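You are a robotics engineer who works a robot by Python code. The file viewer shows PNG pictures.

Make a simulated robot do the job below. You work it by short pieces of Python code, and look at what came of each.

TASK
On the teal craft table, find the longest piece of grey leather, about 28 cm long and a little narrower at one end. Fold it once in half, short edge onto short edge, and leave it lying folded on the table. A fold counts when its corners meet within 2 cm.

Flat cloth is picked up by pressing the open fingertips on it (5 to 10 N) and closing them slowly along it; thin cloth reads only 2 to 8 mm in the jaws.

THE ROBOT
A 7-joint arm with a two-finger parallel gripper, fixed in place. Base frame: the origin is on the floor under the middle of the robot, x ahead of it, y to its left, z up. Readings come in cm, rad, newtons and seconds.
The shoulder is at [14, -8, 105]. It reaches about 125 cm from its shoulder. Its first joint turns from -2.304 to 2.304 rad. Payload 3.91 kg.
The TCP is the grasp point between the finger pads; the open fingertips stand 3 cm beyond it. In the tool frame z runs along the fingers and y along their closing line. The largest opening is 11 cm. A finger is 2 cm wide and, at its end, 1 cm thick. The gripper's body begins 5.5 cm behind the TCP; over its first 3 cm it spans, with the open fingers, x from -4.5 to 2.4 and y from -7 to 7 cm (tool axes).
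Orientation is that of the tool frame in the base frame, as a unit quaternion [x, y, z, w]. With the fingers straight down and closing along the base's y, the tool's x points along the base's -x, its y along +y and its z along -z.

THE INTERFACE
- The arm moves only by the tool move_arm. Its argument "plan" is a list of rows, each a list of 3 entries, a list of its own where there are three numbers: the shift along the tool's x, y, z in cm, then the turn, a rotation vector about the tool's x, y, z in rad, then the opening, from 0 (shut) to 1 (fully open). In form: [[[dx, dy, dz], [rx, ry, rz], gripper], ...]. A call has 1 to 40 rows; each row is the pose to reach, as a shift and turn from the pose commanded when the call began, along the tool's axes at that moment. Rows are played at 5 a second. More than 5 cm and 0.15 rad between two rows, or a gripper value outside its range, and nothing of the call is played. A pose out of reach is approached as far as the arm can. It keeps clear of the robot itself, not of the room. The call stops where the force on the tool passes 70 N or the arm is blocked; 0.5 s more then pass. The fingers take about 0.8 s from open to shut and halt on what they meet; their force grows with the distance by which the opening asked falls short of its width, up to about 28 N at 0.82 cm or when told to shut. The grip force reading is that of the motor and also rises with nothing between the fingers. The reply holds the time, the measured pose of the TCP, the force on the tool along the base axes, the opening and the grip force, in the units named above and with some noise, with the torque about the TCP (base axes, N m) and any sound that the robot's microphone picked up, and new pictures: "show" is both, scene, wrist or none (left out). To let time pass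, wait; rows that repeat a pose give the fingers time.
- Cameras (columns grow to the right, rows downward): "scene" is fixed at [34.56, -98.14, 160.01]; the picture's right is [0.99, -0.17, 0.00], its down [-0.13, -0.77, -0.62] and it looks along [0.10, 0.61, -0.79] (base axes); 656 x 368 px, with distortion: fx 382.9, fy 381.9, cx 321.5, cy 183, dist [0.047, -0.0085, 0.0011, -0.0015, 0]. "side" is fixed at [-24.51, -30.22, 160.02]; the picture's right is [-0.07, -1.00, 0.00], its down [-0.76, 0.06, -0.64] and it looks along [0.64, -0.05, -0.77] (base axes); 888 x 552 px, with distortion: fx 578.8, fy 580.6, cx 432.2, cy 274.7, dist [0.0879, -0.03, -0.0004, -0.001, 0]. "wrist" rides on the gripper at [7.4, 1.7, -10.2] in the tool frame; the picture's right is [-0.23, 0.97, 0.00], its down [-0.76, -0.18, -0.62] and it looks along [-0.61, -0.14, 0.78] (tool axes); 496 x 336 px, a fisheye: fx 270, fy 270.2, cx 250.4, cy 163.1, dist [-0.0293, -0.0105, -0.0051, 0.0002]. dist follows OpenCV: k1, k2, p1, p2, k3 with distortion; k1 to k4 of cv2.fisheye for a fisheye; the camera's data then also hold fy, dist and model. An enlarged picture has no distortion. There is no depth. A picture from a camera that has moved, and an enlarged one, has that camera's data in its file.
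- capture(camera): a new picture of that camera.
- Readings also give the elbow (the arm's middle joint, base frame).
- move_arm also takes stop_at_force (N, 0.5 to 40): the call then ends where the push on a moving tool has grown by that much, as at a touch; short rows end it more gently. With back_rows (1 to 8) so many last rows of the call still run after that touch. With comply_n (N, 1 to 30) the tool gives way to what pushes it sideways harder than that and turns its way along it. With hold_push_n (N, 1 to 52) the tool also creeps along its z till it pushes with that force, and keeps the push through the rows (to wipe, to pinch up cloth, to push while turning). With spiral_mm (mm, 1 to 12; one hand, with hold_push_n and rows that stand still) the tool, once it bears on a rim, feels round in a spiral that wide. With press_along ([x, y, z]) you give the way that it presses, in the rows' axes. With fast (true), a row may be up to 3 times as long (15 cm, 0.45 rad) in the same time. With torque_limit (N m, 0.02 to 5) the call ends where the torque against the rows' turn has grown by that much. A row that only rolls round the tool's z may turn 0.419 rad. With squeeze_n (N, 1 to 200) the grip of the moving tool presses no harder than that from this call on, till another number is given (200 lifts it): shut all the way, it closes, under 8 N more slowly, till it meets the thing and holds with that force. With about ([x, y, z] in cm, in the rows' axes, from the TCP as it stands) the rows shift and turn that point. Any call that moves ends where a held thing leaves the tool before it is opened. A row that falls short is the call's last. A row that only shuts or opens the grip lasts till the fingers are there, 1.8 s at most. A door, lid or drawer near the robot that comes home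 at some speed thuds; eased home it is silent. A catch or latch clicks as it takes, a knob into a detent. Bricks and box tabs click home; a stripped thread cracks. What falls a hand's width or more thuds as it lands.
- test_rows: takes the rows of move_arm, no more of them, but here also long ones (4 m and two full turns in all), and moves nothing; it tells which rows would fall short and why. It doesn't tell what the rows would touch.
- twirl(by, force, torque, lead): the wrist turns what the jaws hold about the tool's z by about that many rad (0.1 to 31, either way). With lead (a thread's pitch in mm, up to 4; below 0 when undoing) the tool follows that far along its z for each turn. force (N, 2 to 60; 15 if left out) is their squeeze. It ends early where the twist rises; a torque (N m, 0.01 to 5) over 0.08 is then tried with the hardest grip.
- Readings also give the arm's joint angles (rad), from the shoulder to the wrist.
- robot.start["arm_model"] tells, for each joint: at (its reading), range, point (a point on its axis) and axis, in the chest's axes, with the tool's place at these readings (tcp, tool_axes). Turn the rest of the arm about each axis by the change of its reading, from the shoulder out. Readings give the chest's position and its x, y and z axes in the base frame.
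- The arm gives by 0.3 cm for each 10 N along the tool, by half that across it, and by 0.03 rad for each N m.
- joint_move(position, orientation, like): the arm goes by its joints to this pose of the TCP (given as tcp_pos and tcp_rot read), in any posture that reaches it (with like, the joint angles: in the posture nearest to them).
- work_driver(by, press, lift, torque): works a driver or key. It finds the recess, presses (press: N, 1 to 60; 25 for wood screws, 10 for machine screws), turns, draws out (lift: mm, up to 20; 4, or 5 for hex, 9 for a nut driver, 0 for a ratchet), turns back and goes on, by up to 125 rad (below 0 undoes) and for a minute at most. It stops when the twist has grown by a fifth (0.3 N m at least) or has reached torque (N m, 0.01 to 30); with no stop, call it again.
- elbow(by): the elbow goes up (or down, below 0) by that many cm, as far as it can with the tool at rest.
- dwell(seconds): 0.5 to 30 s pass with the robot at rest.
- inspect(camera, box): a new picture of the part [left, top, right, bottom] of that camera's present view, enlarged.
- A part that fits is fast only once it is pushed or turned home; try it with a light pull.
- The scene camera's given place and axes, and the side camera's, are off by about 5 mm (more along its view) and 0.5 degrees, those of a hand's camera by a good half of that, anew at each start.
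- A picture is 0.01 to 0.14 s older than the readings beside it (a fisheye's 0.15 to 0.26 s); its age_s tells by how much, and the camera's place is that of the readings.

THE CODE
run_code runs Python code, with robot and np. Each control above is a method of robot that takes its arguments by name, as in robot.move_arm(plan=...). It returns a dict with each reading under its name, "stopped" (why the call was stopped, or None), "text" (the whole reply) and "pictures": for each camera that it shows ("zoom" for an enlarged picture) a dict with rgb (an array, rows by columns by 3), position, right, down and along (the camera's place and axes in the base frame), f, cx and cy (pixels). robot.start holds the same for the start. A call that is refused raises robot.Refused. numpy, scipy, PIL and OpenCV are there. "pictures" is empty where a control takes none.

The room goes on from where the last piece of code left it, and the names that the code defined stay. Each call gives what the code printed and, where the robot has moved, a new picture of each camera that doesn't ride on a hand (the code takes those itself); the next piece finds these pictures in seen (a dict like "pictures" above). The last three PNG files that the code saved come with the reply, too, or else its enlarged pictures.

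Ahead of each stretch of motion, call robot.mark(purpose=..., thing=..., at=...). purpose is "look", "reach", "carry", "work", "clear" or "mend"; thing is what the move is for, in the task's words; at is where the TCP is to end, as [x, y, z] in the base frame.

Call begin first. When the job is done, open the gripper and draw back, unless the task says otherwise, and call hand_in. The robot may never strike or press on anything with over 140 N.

Request:
begin()

```text
The code runs in /workdir/runs/start0.
time_s: 0.0
tcp_pos: [71.83, 0.7, 97.35]
tcp_rot: [-0.001, 1.0, 0.0, 0.0]
contact_force: [-0.3, 0.2, -0.3]
ft_torque: [0.02, 0.0, 0.01]
gripper_width: 10.98
gripper_force: 0.0
joint angles: [-0.096, 0.37, 0.063, 2.089, -0.037, 0.682, 0.183]
elbow: [37.63, -5.42, 153.91]
chest position: [13.98, 0.01, 104.92]
chest axes: [[1.0, 0.0, -0.0001], [0.0, 1.0, 0.0], [0.0001, 0.0, 1.0]]
at 0 s; pictures: scene, side
```

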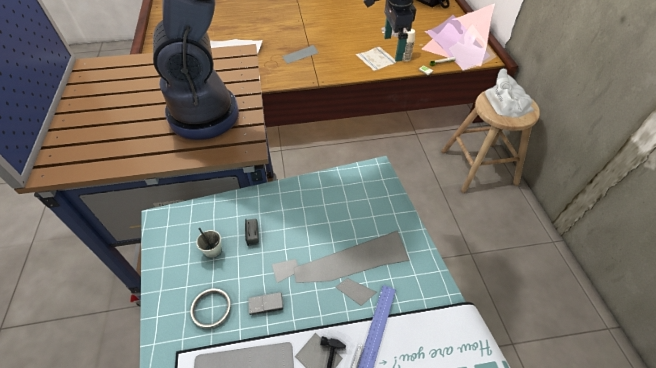

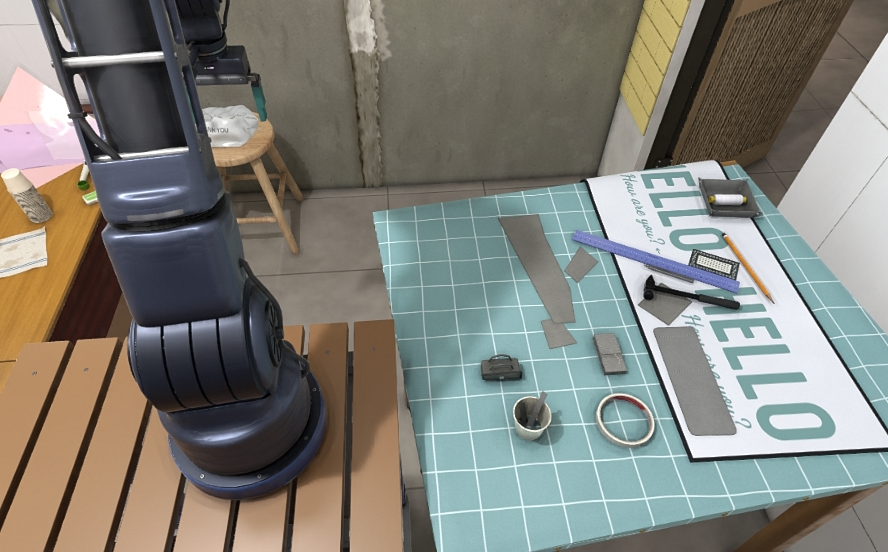

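```python
print({k:(v if k not in('pictures',) else list(v)) for k,v in robot.start.items()})
from PIL import Image
a=robot.inspect(camera='scene',box=[255,205,435,325])
b=robot.inspect(camera='side',box=[460,195,650,365])
for k,r in (('a',a),('b',b)):
    p=r['pictures']['zoom']
    print({kk:vv for kk,vv in p.items() if kk!='rgb'},p['rgb'].shape)
    Image.fromarray(p['rgb']).save(k+'.png')
```

```text
{'stopped': None, 'text': 'time_s: 0.0\ntcp_pos: [71.83, 0.7, 97.35]\ntcp_rot: [-0.001, 1.0, 0.0, 0.0]\ncontact_force: [-0.3, 0.2, -0.3]\nft_torque: [0.02, 0.0, 0.01]\ngripper_width: 10.98\ngripper_force: 0.0\njoint angles: [-0.096, 0.37, 0.063, 2.089, -0.037, 0.682, 0.183]\nelbow: [37.63, -5.42, 153.91]\nchest position: [13.98, 0.01, 104.92]\nchest axes: [[1.0, 0.0, -0.0001], [0.0, 1.0, 0.0], [0.0001, 0.0, 1.0]]', 'time_s': 0.0, 'tcp_pos': [71.83, 0.7, 97.35], 'tcp_rot': [-0.001, 1.0, 0.0, 0.0], 'contact_force': [-0.3, 0.2, -0.3], 'ft_torque': [0.02, 0.0, 0.01], 'gripper_width': 10.98, 'gripper_force': 0.0, 'joint angles': [-0.096, 0.37, 0.063, 2.089, -0.037, 0.682, 0.183], 'elbow': [37.63, -5.42, 153.91], 'chest position': [13.98, 0.01, 104.92], 'chest axes': [[1.0, 0.0, -0.0001], [0.0, 1.0, 0.0], [0.0001, 0.0, 1.0]], 'pictures': ['scene', 'wrist', 'side'], 'arm_model': {'at': [-0.09617, 0.37036, 0.06248, 2.09003, -0.0363, 0.68225, 0.18256], 'range': [[-2.25147, 2.25147], [-1.46608, 2.05949], [-2.56563, 2.56563], [0.03491, 2.56563], [-2.86234, 2.86234], [-2.00713, 2.00713], [-3.00197, 3.00197]], 'point': [[-0.01, -8.0, -16.98], [-0.01, -8.0, 0.02], [5.84, -7.43, 15.14], [23.57, -5.44, 48.83], [36.9, -3.15, 39.24], [57.96, 0.73, 12.89], [57.96, 0.73, 5.89]], 'axis': [[0.0001, 0.0, -1.0], [-0.096, 0.9954, 0.0], [0.3602, 0.0348, 0.9322], [-0.1537, 0.9879, 0.0225], [0.6202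, 0.1142, -0.7761], [-0.1815, 0.9834, -0.0003], [0.0002, -0.0003, -1.0]], 'slides': [False, False, False, False, False, False, False], 'tcp': [57.96, 0.72, -7.61], 'tool_axes': [[-1.0, 0.0001, -0.0002], [0.0001, 1.0, -0.0003], [0.0002, -0.0003, -1.0]]}}
{'position': array([ 34.56, -98.14, 160.01]), 'right': array([ 0.9859, -0.1676,  0.    ]), 'down': array([-0.1316, -0.7744, -0.6189]), 'along': array([ 0.1037,  0.6101, -0.7855]), 'f': 1197.0, 'cx': 254.7, 'cy': -68.8, 'age_s': 0.095} (373, 656, 3)
{'position': array([-24.51, -30.22, 160.02]), 'right': array([-0.0742, -0.9972,  0.    ]), 'down': array([-0.7629,  0.0568, -0.644 ]), 'along': array([ 0.6423, -0.0478, -0.765 ]), 'f': 1881.0, 'cx': 48.5, 'cy': 257.5, 'age_s': 0.091} (549, 888, 3)
at 0 s; pictures: a.png, b.png
```

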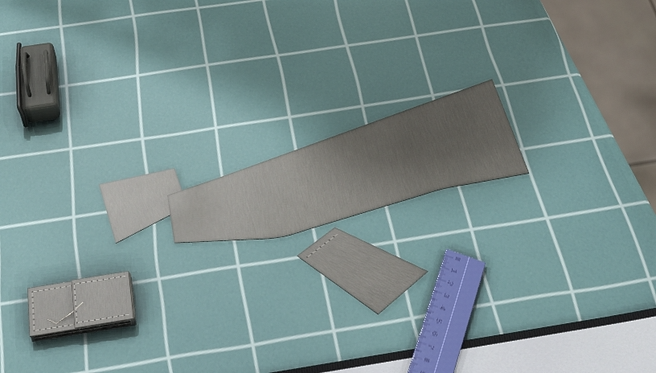

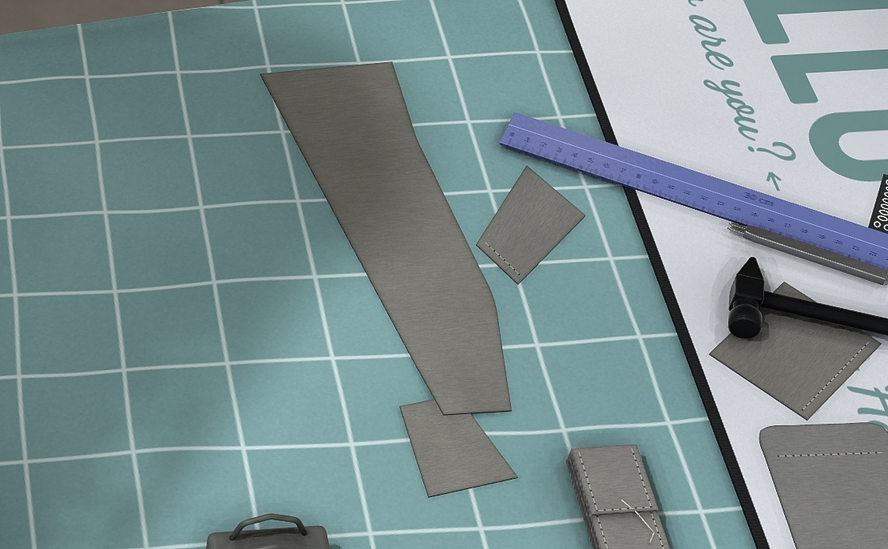

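```python
import cv2
from scipy.spatial.transform import Rotation as R
pa=a['pictures']['zoom']; pb=b['pictures']['zoom']
def ray(p,uv):
    u,v=uv
    if 'dist' in p and p['dist'] is not None:
        K=np.array([[p['f'],0,p['cx']],[0,p.get('fy',p['f']),p['cy']],[0,0,1.]])
        pt=np.array([[[u,v]]],float)
        if 'fish' in str(p.get('model','')):
            x,y=cv2.fisheye.undistortPoints(pt,K,np.array(p['dist'],float))[0,0]
        else:
            x,y=cv2.undistortPoints(pt,K,np.array(p['dist'],float))[0,0]
    else:
        x=(u-p['cx'])/p['f']; y=(v-p['cy'])/p['f']
    d=np.array(p['right'])*x+np.array(p['down'])*y+np.array(p['along'])
    return np.array(p['position'],float),d/np.linalg.norm(d)
def tri(*rs):
    A=np.zeros((3,3));B=np.zeros(3)
    for o,d in rs:
        M=np.eye(3)-np.outer(d,d);A+=M;B+=M@o
    X=np.linalg.solve(A,B)
    return X,[np.linalg.norm(np.cross(X-o,d)) for o,d in rs]
def onz(p,uv,z):
    o,d=ray(p,uv); return o+d*(z-o[2])/d[2]
pts={'wideA':((492,80),(261,74)),'wideB':((528,173),(393,62)),'narA':((168,195),(444,414)),'narB':((175,243),(511,410)),
's1':((100,184),(428,496)),'s2':((117,242),(517,478)),'s3':((175,169),(400,406)),'t1':((335,228),(477,245)),'t2':((427,271),(527,166)),'t3':((378,314),(585,214)),'t4':((298,257),(519,283))}
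for k,(u,v) in pts.items():
    X,e=tri(ray(pa,u),ray(pb,v)); print(k,X.round(2),np.round(e,2))
for k,p in robot.start['pictures'].items(): print(k,{kk:vv for kk,vv in p.items() if kk!='rgb'})
Image.fromarray(robot.start['pictures']['wrist']['rgb']).save('w.png')
c=robot.inspect(camera='side',box=[620,300,780,460]); Image.fromarray(c['pictures']['zoom']['rgb']).save('c.png')
d=robot.inspect(camera='scene',box=[150,290,380,368]); Image.fromarray(d['pictures']['zoom']['rgb']).save('d.png')
```

```text
wideA [ 62.54 -50.44  74.02] [0.26 0.26]
wideB [ 62.84 -59.18  74.18] [0.25 0.25]
narA [ 34.64 -56.47  74.47] [0.31 0.31]
narB [ 34.71 -60.34  74.28] [0.26 0.26]
s1 [ 29.52 -54.55  74.25] [0.31 0.31]
s2 [ 30.33 -59.58  74.25] [0.35 0.35]
s3 [ 35.49 -54.22  74.24] [0.27 0.27]
t1 [ 46.9  -61.16  74.19] [0.27 0.27]
t2 [ 52.94 -65.67  74.28] [0.25 0.25]
t3 [ 48.62 -68.22  74.36] [0.19 0.19]
t4 [ 43.7  -62.97  74.27] [0.23 0.23]
scene {'position': array([ 34.56, -98.14, 160.01]), 'right': array([ 0.9859, -0.1676,  0.    ]), 'down': array([-0.1316, -0.7744, -0.6189]), 'along': array([ 0.1037,  0.6101, -0.7855]), 'f': 382.9, 'cx': 321.5, 'cy': 183.0, 'fy': 381.9, 'dist': array([ 0.047 , -0.0085,  0.0011, -0.0015,  0.    ]), 'model': 'radial', 'age_s': 0.095}
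wrist {'position': array([ 64.55,   2.47, 107.64]), 'right': array([ 2.269e-01,  9.739e-01, -1.000e-04]), 'down': array([ 0.762 , -0.1774,  0.6228]), 'along': array([ 0.6066, -0.1414, -0.7824]), 'f': 270.0, 'cx': 250.4, 'cy': 163.1, 'fy': 270.2, 'dist': array([-0.0293, -0.0105, -0.0051,  0.0002]), 'model': 'fisheye', 'age_s': 0.22}
side {'position': array([-24.51, -30.22, 160.02]), 'right': array([-0.0742, -0.9972,  0.    ]), 'down': array([-0.7629,  0.0568, -0.644 ]), 'along': array([ 0.6423, -0.0478, -0.765 ]), 'f': 578.8, 'cx': 432.2, 'cy': 274.7, 'fy': 580.6, 'dist': array([ 0.0879, -0.03  , -0.0004, -0.001 ,  0.    ]), 'model': 'radial', 'age_s': 0.091}
at 0 s; pictures: w.png, c.png, d.png
```

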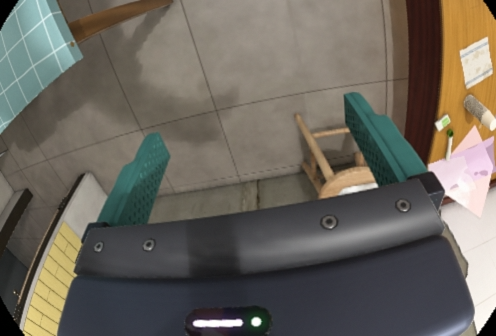

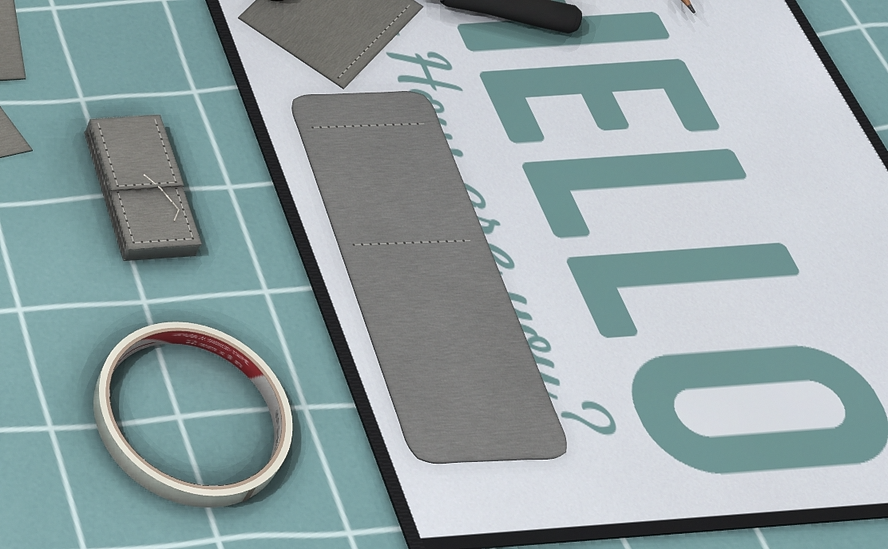

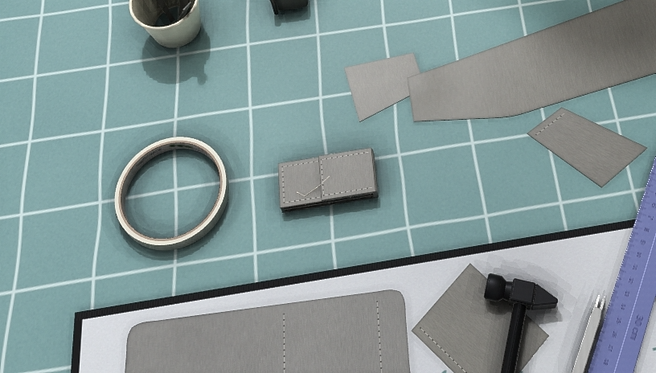

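```python
def proj(p,X):
    X=np.asarray(X,float); D=X-np.array(p['position'])
    x=D@np.array(p['right']); y=D@np.array(p['down']); z=D@np.array(p['along'])
    x=x/z;y=y/z
    if p.get('dist') is not None:
        k=p['dist']
        if 'fish' in str(p.get('model','')):
            r=np.sqrt(x*x+y*y)+1e-12; t=np.arctan(r); td=t*(1+k[0]*t**2+k[1]*t**4+k[2]*t**6+k[3]*t**8)
            x,y=x*td/r,y*td/r
        else:
            r2=x*x+y*y; q=1+k[0]*r2+k[1]*r2**2+k[4]*r2**3
            x,y=x*q+2*k[2]*x*y+k[3]*(r2+2*x*x), y*q+k[2]*(r2+2*y*y)+2*k[3]*x*y
    return np.stack([p['f']*x+p['cx'],p.get('fy',p['f'])*y+p['cy']],-1)
def top(p,x0,x1,y0,y1,z=74.2,s=20,grid=5):
    xs=np.arange(x0,x1,1/s); ys=np.arange(y1,y0,-1/s)
    X,Y=np.meshgrid(xs,ys); uv=proj(p,np.stack([X,Y,np.full_like(X,z)],-1)).astype(np.float32)
    im=cv2.remap(np.ascontiguousarray(p['rgb']),uv[...,0],uv[...,1],cv2.INTER_CUBIC)
    if grid:
        for x in range(int(np.ceil(x0/grid))*grid,int(x1),grid):
            u=int((x-x0)*s); cv2.line(im,(u,0),(u,8),(255,0,0),1); cv2.putText(im,str(x),(u+2,20),0,0.4,(255,0,0),1)
        for y in range(int(np.ceil(y0/grid))*grid,int(y1),grid):
            v=int((y1-y)*s); cv2.line(im,(0,v),(8,v),(255,0,0),1); cv2.putText(im,str(y),(10,v+4),0,0.4,(255,0,0),1)
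    return im
Image.fromarray(np.vstack([top(pa,25,70,-70,-46),top(pb,25,70,-70,-46)])).save('t.png')
pc=c['pictures']['zoom']
print('other piece',[onz(pc,u,74.4).round(1) for u in [(293,95),(430,92),(415,462),(570,455)]])
e=robot.inspect(camera='side',box=[525,280,605,355]); Image.fromarray(e['pictures']['zoom']['rgb']).save('e.png')
f=robot.inspect(camera='scene',box=[262,245,352,300]); Image.fromarray(f['pictures']['zoom']['rgb']).save('f.png')
```

```text
other piece [array([ 32.3, -73.9,  74.4]), array([ 31.9, -81. ,  74.4]), array([ 12.2, -73. ,  74.4]), array([ 12. , -80.1,  74.4])]
at 0 s; pictures: t.png, e.png, f.png
```

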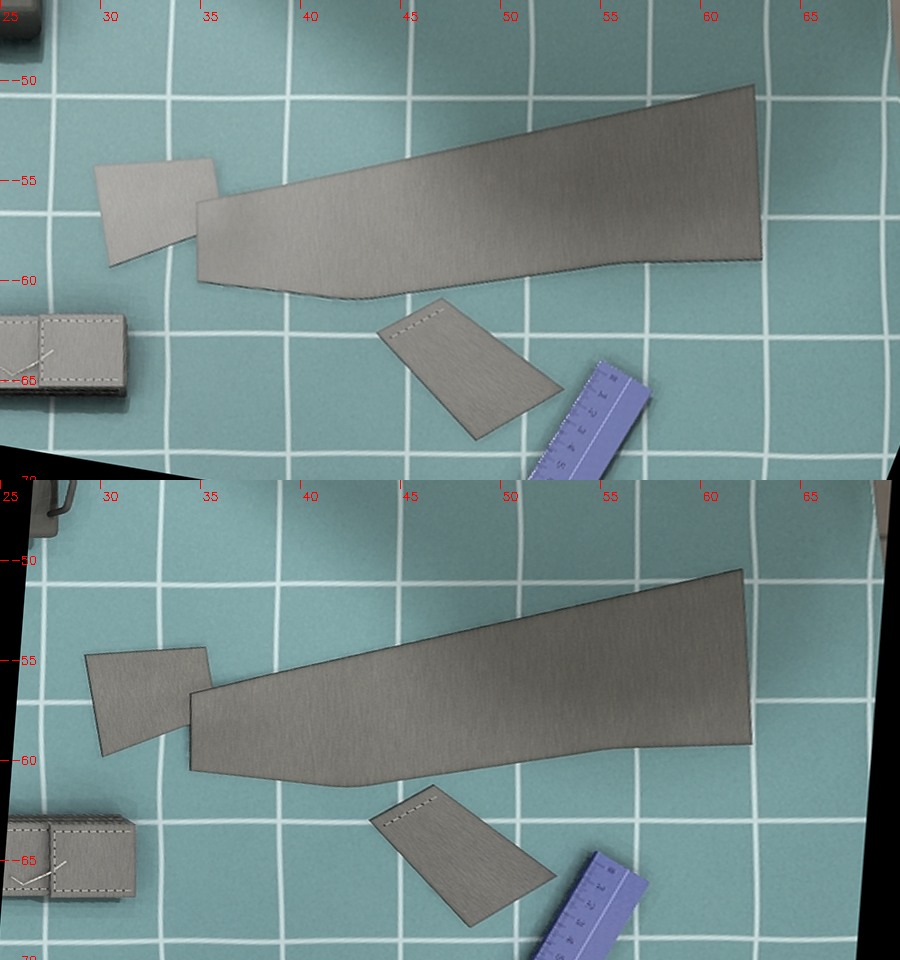

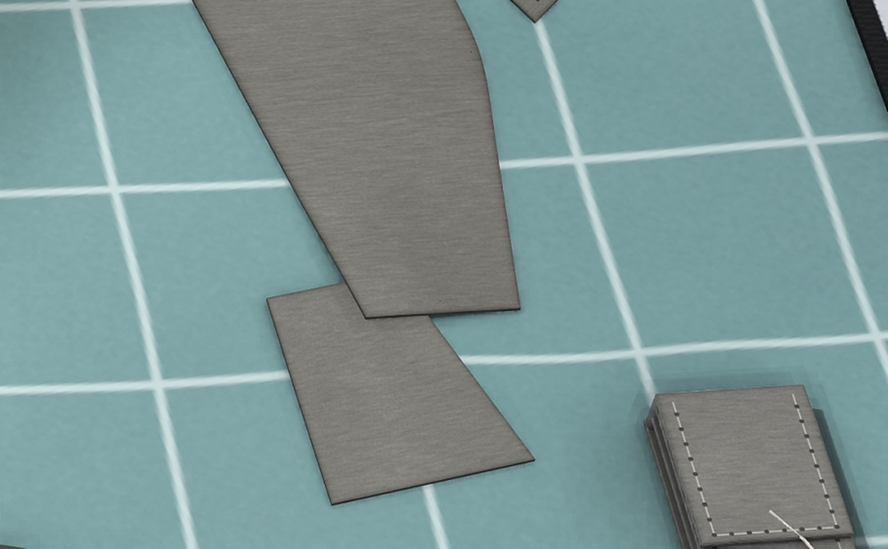

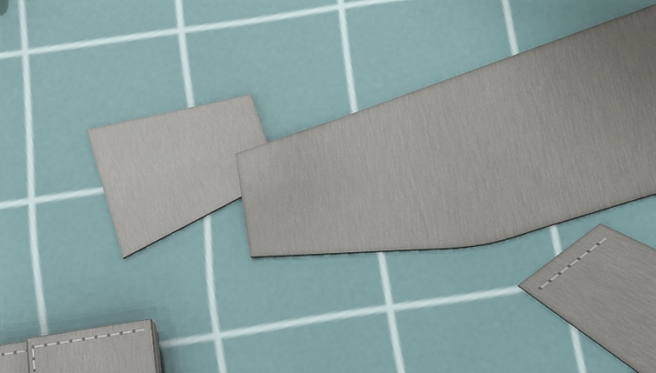

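```python
g=robot.inspect(camera='scene',box=[360,0,450,70]); Image.fromarray(g['pictures']['zoom']['rgb']).save('g.png')
h=robot.inspect(camera='side',box=[170,0,300,135]); Image.fromarray(h['pictures']['zoom']['rgb']).save('h.png')
i=robot.inspect(camera='wrist',box=[320,80,460,200]); Image.fromarray(i['pictures']['zoom']['rgb']).save('i.png')
S=robot.start['pictures']
for n,(u,v) in {'cup rim':((208,240),(532,412)),'brush tip':((199,229),(544,393)),'satchel top':((252,228),(502,358)),'wallet':((266,302),(610,352)),'corner':((386,156),(373,212))}.items():
    X,e=tri(ray(S['scene'],u),ray(S['side'],v)); print(n,X.round(1),np.round(e,2))
```

```text
cup rim [ 15.4 -48.2  79.2] [0.25 0.25]
brush tip [ 15.  -49.   85.7] [0.22 0.22]
satchel top [ 25.9 -45.5  77.7] [0.07 0.07]
wallet [ 27.5 -64.3  75.4] [0.38 0.38]
corner [ 66.9 -24.1  73.5] [0.25 0.25]
at 0 s; pictures: g.png, h.png, i.png
```

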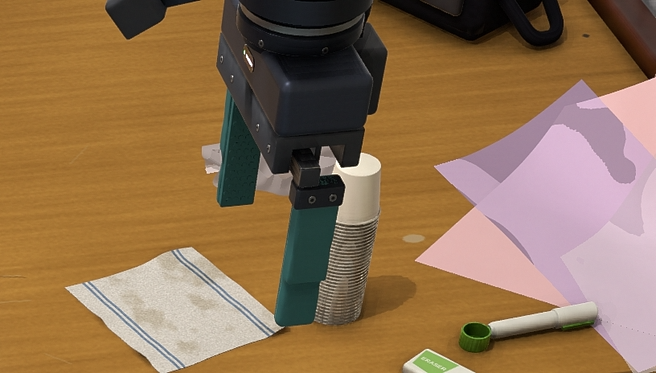

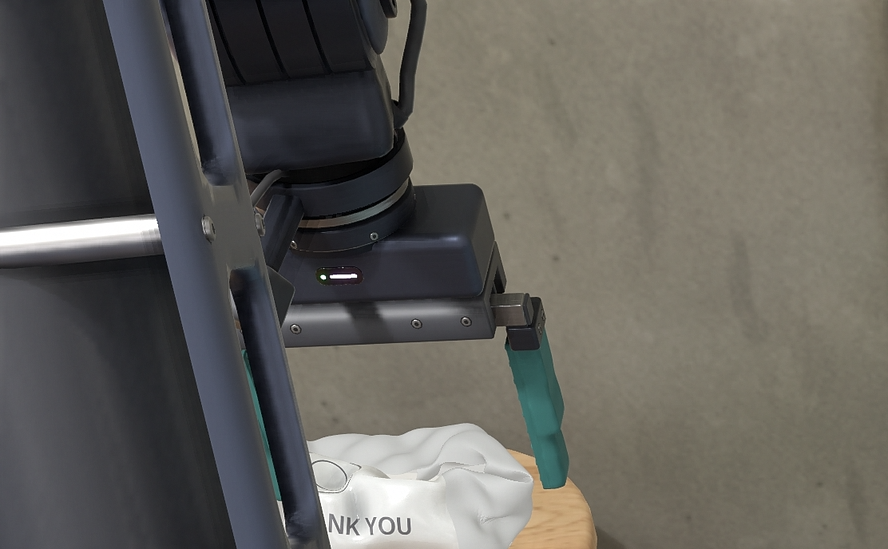

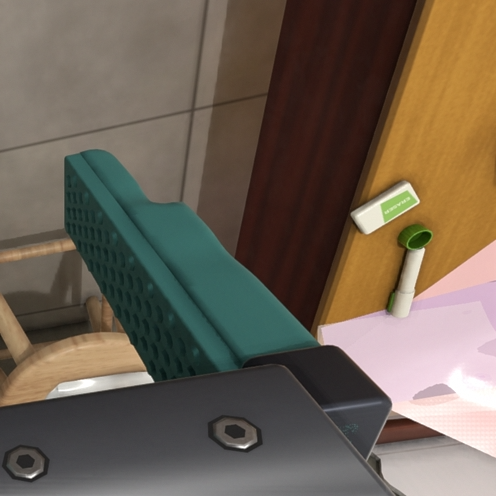

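```python
from scipy.spatial.transform import Slerp
ZT=74.1
yaw=np.radians(6.5); E=np.array([np.cos(yaw),np.sin(yaw),0]); C=np.array([-np.sin(yaw),np.cos(yaw),0]); UP=np.array([0,0,1.])
def Rt(al):
    al=np.radians(al); z=-np.sin(al)*E-np.cos(al)*UP
    return R.from_matrix(np.stack([np.cross(C,z),C,z],1))
TIP=np.array([-1,0,3.])
def pose(pt,al): return np.asarray(pt,float)-Rt(al).apply(TIP),Rt(al)
cmd=[np.array(robot.start['tcp_pos']),R.from_quat(robot.start['tcp_rot'])]
def rows(ps,base=None):
    p0,r0=base or cmd
    return [[r0.inv().apply(p-p0).tolist(),(r0.inv()*r).as_rotvec().tolist(),float(g)] for p,r,g in ps]
def go(ps,**kw):
    global last
    last=robot.move_arm(plan=rows(ps),**kw)
    if last['stopped']: cmd[:]=[np.array(last['tcp_pos']),R.from_quat(last['tcp_rot'])]
    else: cmd[:]=[ps[-1][0],ps[-1][1]]
    print(last['text']); return last
wA=np.array([62.54,-50.44,ZT]);wB=np.array([62.84,-59.18,ZT]);nA=np.array([34.64,-56.47,ZT]);nB=np.array([34.71,-60.34,ZT])
G=(wA+wB)/2-1.8*E
AL=50
pp,rr=pose(G+UP*3,AL)
print(G,pp)
M=(wA+wB+nA+nB)/4
seq=[(pp,rr,.4),(*pose(G,AL),.4)]
for ph,al,rad in [(30,35,12),(60,15,11.5),(90,-5,11),(120,-25,11),(150,-42,11.5),(165,-50,12)]:
    seq.append((*pose(M+rad*(np.cos(np.radians(ph))*E+np.sin(np.radians(ph))*UP),al),0))
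print(robot.test_rows(plan=rows(seq))['text'])
```

```text
[ 60.90157066 -55.01376578  74.1       ] [ 62.54627558 -54.82637533  79.79440727]
every row is in reach
at 0 s; pictures: scene, side
```

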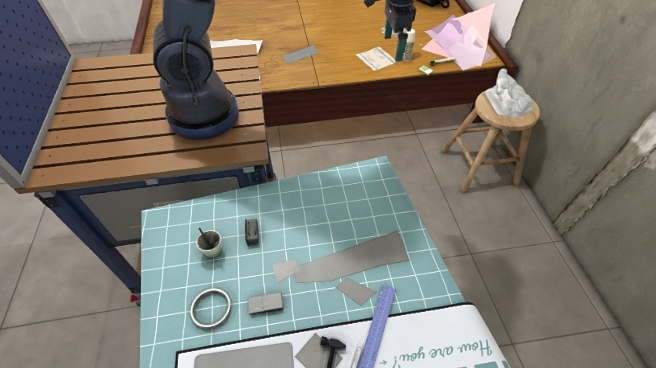

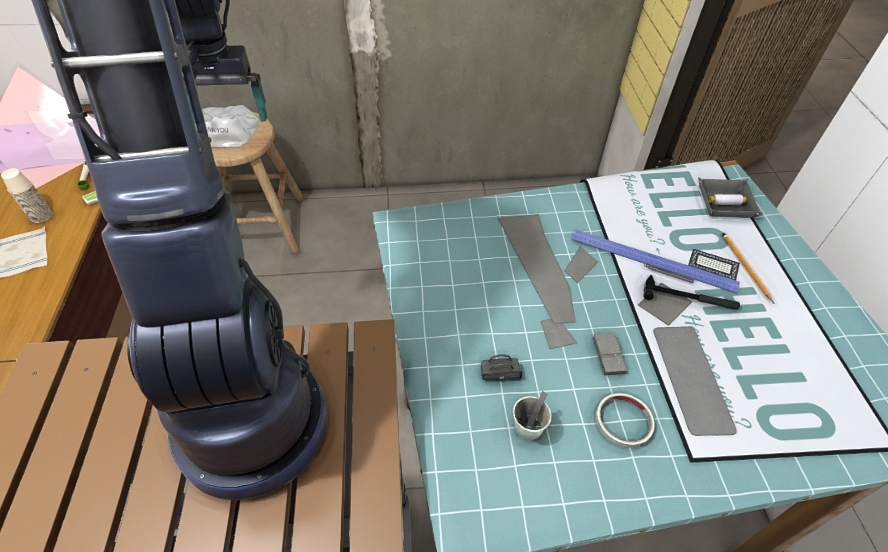

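```python
def ease(t): return t*t*(3-2*t)
def bez(p0,p1,p2,t): return (1-t)**2*p0+2*t*(1-t)*p1+t*t*p2
OP=0.42
p0,r0=cmd; sl=Slerp([0,1],R.concatenate([r0,rr]))
mid=np.array([65,-52,95.])
N=24
ps=[]
for k in range(1,N+1):
    t=ease(k/N); ps.append((bez(p0,mid,pp,t),sl(t),1+(OP-1)*min(1,k/N*1.3)))
print(max(np.linalg.norm(ps[k][0]-ps[k-1][0]) for k in range(1,N)))
robot.mark(purpose='reach',thing='wide end of the longest grey leather',at=pose(G,AL)[0].tolist())
r=go(ps,show='wrist')
w=robot.capture(camera='wrist')['pictures']['wrist']
im=cv2.resize(w['rgb'],None,fx=2,fy=2,interpolation=cv2.INTER_CUBIC)
for P in (wA,wB,nA,nB,G,G+2.3*C,G-2.3*C):
    u=proj(w,P)*2+.5; cv2.circle(im,(int(u[0]),int(u[1])),3,(255,0,0),1)
Image.fromarray(im).save('w.png')
Image.fromarray(top(w,45,70,-68,-44,z=ZT+.1,s=30)).save('t.png')
```

```text
4.493540947374128
time_s: 5.5
tcp_pos: [62.63, -54.88, 79.74]
tcp_rot: [-0.051, 0.905, -0.023, -0.422]
contact_force: [0.3, 0.4, 0.0]
ft_torque: [-0.03, 0.02, 0.04]
gripper_width: 6.03
gripper_force: 0.0
joint angles: [0.443, 0.986, -0.244, 1.585, -0.372, 1.288, -0.527]
elbow: [56.37, -29.38, 131.11]
joints allow a turn about the tool's z of: [4.712, -2.967]
chest position: [13.98, 0.0, 104.92]
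chest axes: [[1.0, 0.0, -0.0001], [0.0, 1.0, 0.0001], [0.0001, -0.0001, 1.0]]
at 6 s; pictures: scene, side, w.png, t.png
```

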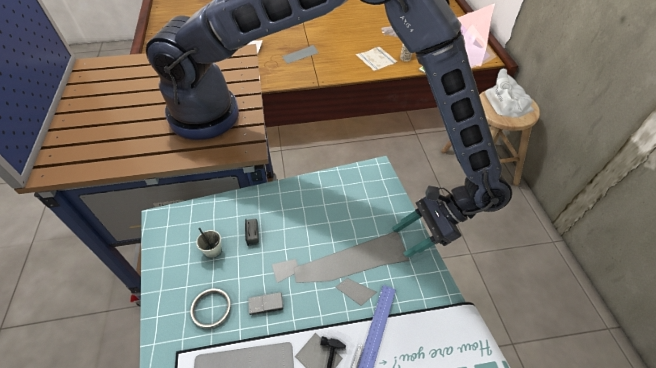

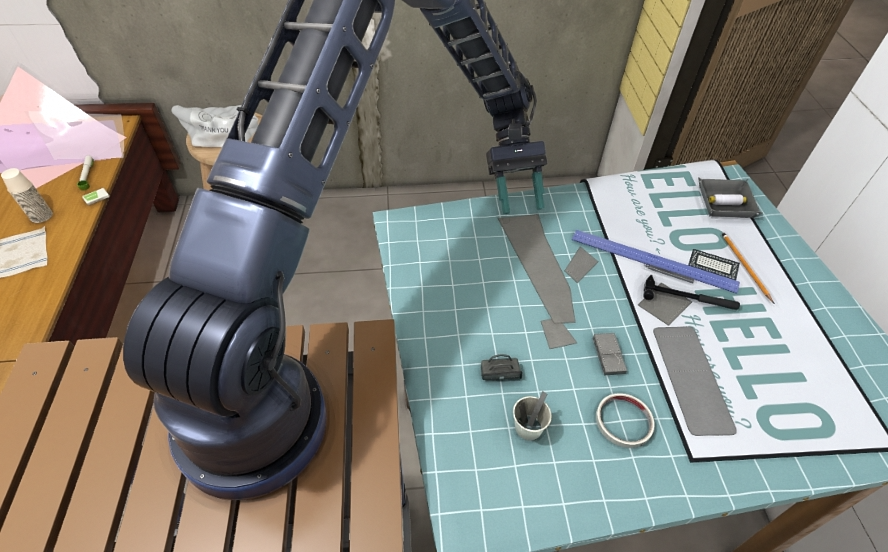

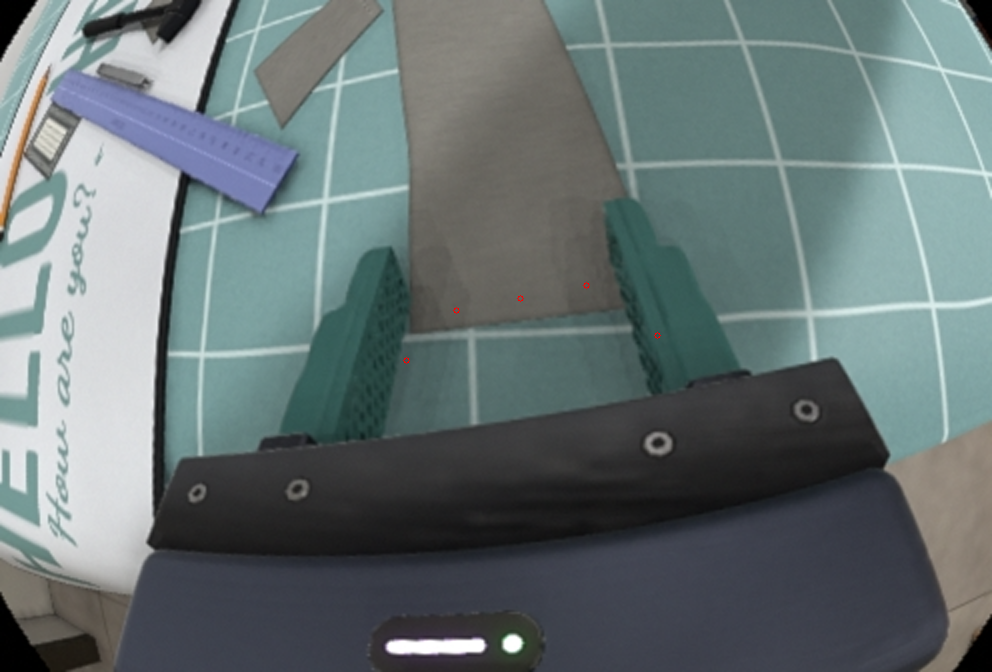

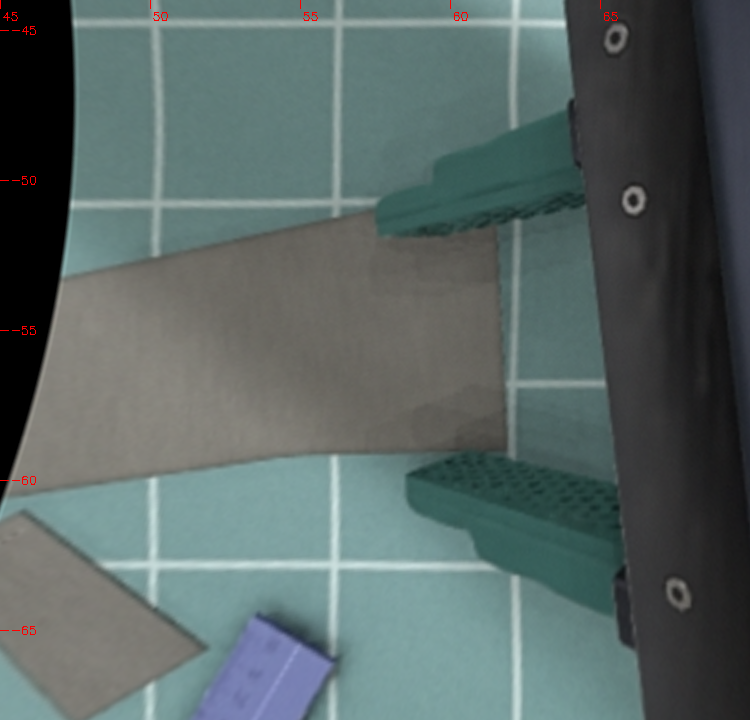

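```python
g=robot.inspect(camera='scene',box=[365,200,465,270]); h=robot.inspect(camera='side',box=[470,140,580,240]); i=robot.inspect(camera='wrist',box=[150,70,360,200])
print(g['text'])
def fingerpts(r):
    p=np.array(r['tcp_pos']); q=R.from_quat(r['tcp_rot']); w_=r['gripper_width']/2
    return [p+q.apply([sx,sy*(w_+d),3]) for sy in(-1,1) for sx in(-1,1) for d in(0,1)]
for n,z in (('g',g),('h',h),('i',i)):
    p=z['pictures']['zoom']; im=p['rgb'].copy()
    if n=='i': im=cv2.resize(im,None,fx=2,fy=2,interpolation=cv2.INTER_CUBIC)
    for P in fingerpts(last):
        u=proj(p,P)*(2 if n=='i' else 1); cv2.circle(im,(int(round(u[0])),int(round(u[1]))),2,(255,0,0),-1)
    Image.fromarray(im).save(n+'.png')
print(np.round(fingerpts(last),2))
```

```text
5.33 times; it has an f, cx and cy of its own
[[ 61.32 -58.06  77.04]
 [ 61.43 -59.05  77.04]
 [ 60.04 -58.2   78.57]
 [ 60.16 -59.2   78.57]
 [ 60.65 -52.06  77.05]
 [ 60.54 -51.07  77.05]
 [ 59.37 -52.21  78.58]
 [ 59.26 -51.22  78.58]]
at 6 s; pictures: g.png, h.png, i.png
```

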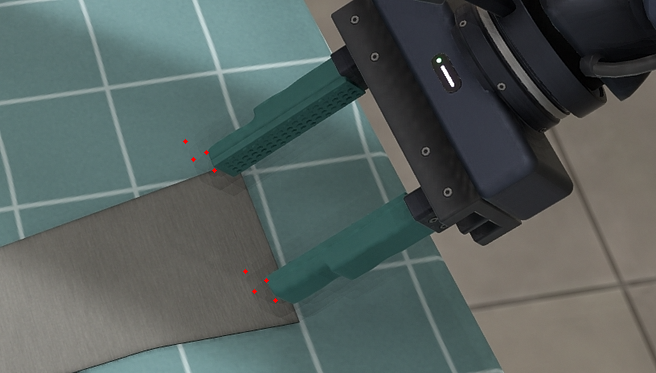

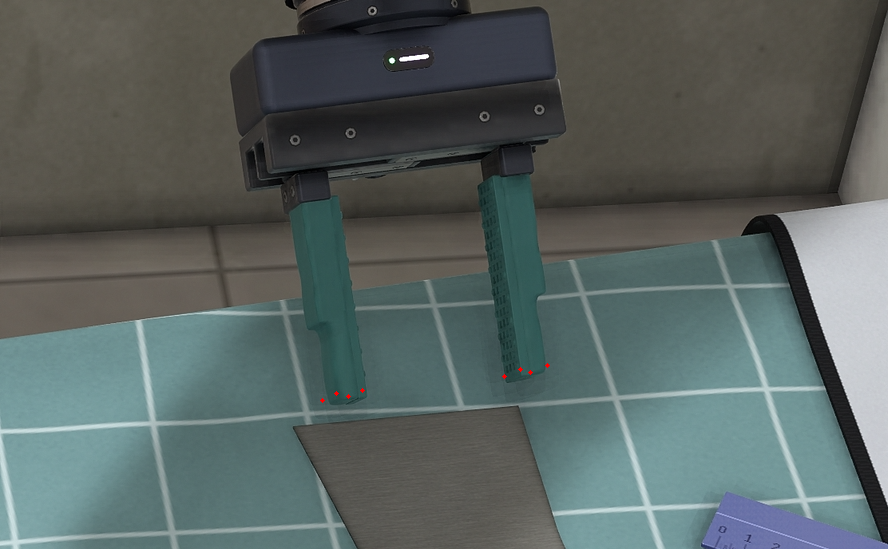

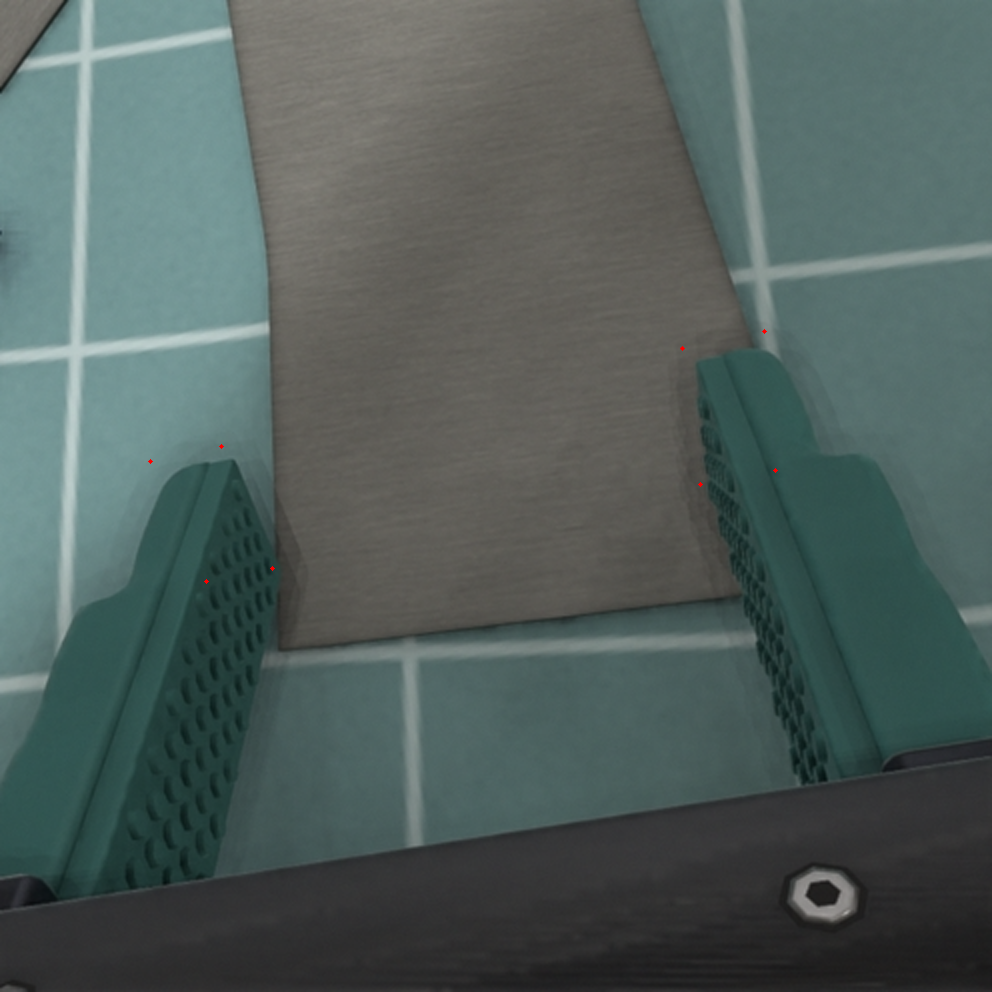

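```python
from scipy.optimize import least_squares
PG,PH,PI=[z['pictures']['zoom'] for z in (g,h,i)]
# grid crossings: refine in top views of each camera
def crossings(p,guess,z=74.2,s=30):
    out=[]
    for (x,y) in guess:
        im=top(p,x-1.2,x+1.2,y-1.2,y+1.2,z=z,s=s,grid=0).astype(float)[...,0]
        cx=im.mean(0); cy=im.mean(1)
        def pk(c):
            k=np.argmax(cv2.GaussianBlur(c[None],(0,0),2)[0]); lo,hi=max(k-7,0),min(k+8,len(c)); w_=np.clip(c[lo:hi]-np.median(c),0,None); return (w_*np.arange(lo,hi)).sum()/w_.sum()
        X=np.array([x-1.2+pk(cx)/s,y+1.2-pk(cy)/s,z]); out.append(X)
    return np.array(out)
gs=[(50.6,-44.8),(56.6,-44.8),(62.5,-44.8),(50.6,-50.8),(56.6,-62.8),(62.5,-62.8)]
sc=robot.start['pictures']['scene']; sd=robot.start['pictures']['side']
Xw=crossings(w,[(x-.4,y) for x,y in gs]); Xa=crossings(pa,[(x+.8,y) for x,y in gs[3:]]); Xb=crossings(pb,[(x+.2,y-.2) for x,y in gs])
print(Xw.round(2));print(Xa.round(2));print(Xb.round(2))
obs=[]  # cam id, pic, point id, uv, sigma
for k in range(6):
    obs.append((2,w,k,proj(w,Xw[k]),.7)); obs.append((1,pb,k,proj(pb,Xb[k]),1))
for k in range(3): obs.append((0,pa,k+3,proj(pa,Xa[k]),1))
names=['wideA','wideB','narA','narB']
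for k,n in enumerate(names):
    obs.append((0,pa,6+k,np.array(pts[n][0],float),1)); obs.append((1,pb,6+k,np.array(pts[n][1],float),1))
obs.append((2,PI,7,np.array([280,650])/2,1))
F=np.array(fingerpts(last)); 
fobs=[(0,PG,F[6],(212,164),2.5),(0,PG,F[4],(232,176),2.5),(0,PG,F[3],(271,294),3),(0,PG,F[1],(291,304),3),
      (1,PH,F[4:].mean(0),(347,401),2.5),(1,PH,F[:4].mean(0),(525,377),2.5),
      (2,PI,(F[2]+F[6])/2,((234+697)/4,(459+361)/4),5)]
def adj(p,d):
    q=dict(p); rot=R.from_rotvec(d[3:6]); q['position']=np.array(p['position'])+d[:3]
    for k in('right','down','along'): q[k]=rot.apply(p[k])
    return q
X0=np.vstack([Xw,wA,wB,nA,nB])[:,:2]
def res(v):
    D=v[:18].reshape(3,6); z=v[18]; P=np.c_[v[19:].reshape(-1,2),np.full(10,z)]; P[6:,2]+=.15
    r=[]
    for c_,p,k,uv,s in obs: r+=list((proj(adj(p,D[c_]),P[k])-uv)/s)
    for c_,p,X,uv,s in fobs: r+=list((proj(adj(p,D[c_]),X)-np.array(uv))/s)
    for c_,s in enumerate((1,1,.55)): r+=list(D[c_,:3]/(.45*s))+list(D[c_,3:]/(.007*s))
    return np.array(r)
sol=least_squares(res,np.r_[np.zeros(18),74.2,X0.ravel()])
D=sol.x[:18].reshape(3,6); print(D.round(3),sol.x[18],sol.x[19:].reshape(-1,2)[6:].round(2),np.round(sol.fun,1))
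print('sd z',np.sqrt(np.linalg.inv(sol.jac.T@sol.jac)[18,18]))
```

```text
[[ 50.17 -44.74  74.2 ]
 [ 56.27 -44.75  74.2 ]
 [ 62.16 -44.74  74.2 ]
 [ 50.22 -50.78  74.2 ]
 [ 56.13 -62.81  74.2 ]
 [ 61.01 -63.88  74.2 ]]
[[ 51.51 -50.87  74.2 ]
 [ 57.31 -62.77  74.2 ]
 [ 63.27 -62.84  74.2 ]]
[[ 50.87 -45.15  74.2 ]
 [ 56.88 -45.15  74.2 ]
 [ 62.67 -45.13  74.2 ]
 [ 50.96 -51.12  74.2 ]
 [ 56.83 -63.    74.2 ]
 [ 62.74 -63.02  74.2 ]]
[[-0.304 -0.05  -0.091  0.005  0.006 -0.   ]
 [ 0.138  0.273  0.226  0.005 -0.002 -0.008]
 [ 0.18  -0.083  0.23   0.006  0.004  0.006]] 74.99163275419623 [[ 61.58 -50.35]
 [ 62.17 -58.78]
 [ 34.09 -56.19]
 [ 34.09 -60.01]] [ 0.6 -0.2  0.6 -0.1  0.2  0.1  0.2  0.1 -0.4  0.2 -0.4  0.4  0.3 -1.1
  0.1 -0.3 -1.8 -2.5 -1.1 -1.2  7.2  7.3  5.5  4.4  0.8  0.1  1.4 -0.9
 -4.6  3.9 -0.6 -0.7  0.5 -0.6  1.9 -3.2 -4.2 -2.8  0.3  1.2 -0.8  0.3
 -0.5 -0.6  0.4 -0.5 -3.1 -2.4 -0.1  0.1  0.2 -0.5  0.8  0.5  1.1  0.2
 -1.6  0.6  0.2 -0.2 -1.4 -1.5 -0.7 -0.1 -0.2  0.8  0.8 -0.   0.3  0.6
  0.5  0.7 -0.3 -1.1  0.7 -0.3  0.9  1.5  1.   1.6]
sd z 0.08651836371023461
at 6 s; pictures: none, as the robot has not moved
```

```python
obs=[o for o in obs if not(o[0]==2 and o[2]==5)]
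sol=least_squares(res,np.r_[np.zeros(18),74.2,X0.ravel()])
D=sol.x[:18].reshape(3,6); print(D.round(3),sol.x[18],sol.x[19:].reshape(-1,2)[6:].round(2),np.round(sol.fun,1))
print('sd z',np.sqrt(np.linalg.inv(sol.jac.T@sol.jac)[18,18]))
```

```text
[[-0.227  0.01   0.01   0.002  0.002  0.008]
 [-0.104 -0.015 -0.053  0.001 -0.003  0.   ]
 [ 0.056 -0.15   0.347  0.    -0.001 -0.002]] 74.87311452001283 [[ 61.62 -50.32]
 [ 62.1  -58.93]
 [ 34.16 -56.39]
 [ 34.19 -60.22]] [ 0.2  0.   0.2  0.   0.4  0.1  0.4  0.2  0.4  0.   0.4  0.1  0.2  0.3
  0.1  0.4  0.4  0.8  0.1  0.8 -0.2  0.1  0.1  0.1 -0.3  0.3  0.1  0.2
 -0.6 -0.4  0.4 -0.7  0.2 -0.5 -1.1 -0.8  0.4  0.9 -0.6  0.4 -0.3 -0.7
  0.5 -0.3 -0.7 -0.5 -0.3 -0.   0.  -0.6  0.2  0.6  0.5  0.3 -1.2 -0.1
  0.9 -0.2 -0.5 -0.8 -0.5  0.   0.   0.3  0.3  1.2 -0.2 -0.  -0.1  0.1
 -0.4  0.   0.2 -0.6  1.4  0.1 -0.3 -0.5]
sd z 0.08729477808882742
at 6 s; pictures: none, as the robot has not moved
```

```python
ZT=75.0
wA,wB,nA,nB=[np.r_[q,ZT] for q in sol.x[19:].reshape(-1,2)[6:]]
G=(wA+wB)/2-1.7*E
OP=0.32
t0=cmd[0]+cmd[1].apply(TIP)
ps=[]
for t in (.3,.65,.9,1):
    ps.append((*pose(t0+(G+UP*.8-t0)*t,AL),OP))
for z in np.arange(.7,-.75,-.09): ps.append((*pose(G+UP*z,AL),OP))
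robot.mark(purpose='reach',thing='wide end of the longest grey leather',at=pose(G,AL)[0].tolist())
r=go(ps,stop_at_force=4)
print('tip',np.array(r['tcp_pos'])+R.from_quat(r['tcp_rot']).apply(TIP))
def look(sb=[330,190,450,290],db=[460,160,620,330],wb=[110,30,400,230]):
    global Z
    Z={}
    for n,cam,bx in (('g','scene',sb),('h','side',db),('i','wrist',wb)):
        p=(robot.inspect(camera=cam,box=bx)['pictures']['zoom'] if bx else robot.capture(camera=cam)['pictures'][cam])
        im=p['rgb']
        if n=='i': im=cv2.resize(im,None,fx=2,fy=2,interpolation=cv2.INTER_CUBIC)
        Image.fromarray(im).save(n+'.png'); Z[n]=adj(p,D['ghi'.index(n)]) if n!='i' else p
look()
```

```text
time_s: 9.2
tcp_pos: [61.88, -54.61, 77.81]
tcp_rot: [-0.052, 0.905, -0.024, -0.422]
contact_force: [0.2, -0.3, 0.8]
ft_torque: [-0.03, 0.03, 0.01]
gripper_width: 3.55
gripper_force: 0.1
joint angles: [0.445, 1.005, -0.244, 1.597, -0.374, 1.257, -0.517]
elbow: [56.77, -29.55, 130.37]
joints allow a turn about the tool's z of: [4.712, -2.967]
chest position: [13.98, 0.0, 104.92]
chest axes: [[1.0, 0.0, 0.0], [0.0, 1.0, 0.0001], [0.0, -0.0001, 1.0]]
stopped in row 15: the force on the tool changed by as much as was asked; the commanded pose now lies on the row's line, as far along as the tool got
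tip [ 60.23548072 -54.79804685  75.11552515]
at 9 s; pictures: scene, side, g.png, h.png, i.png
```

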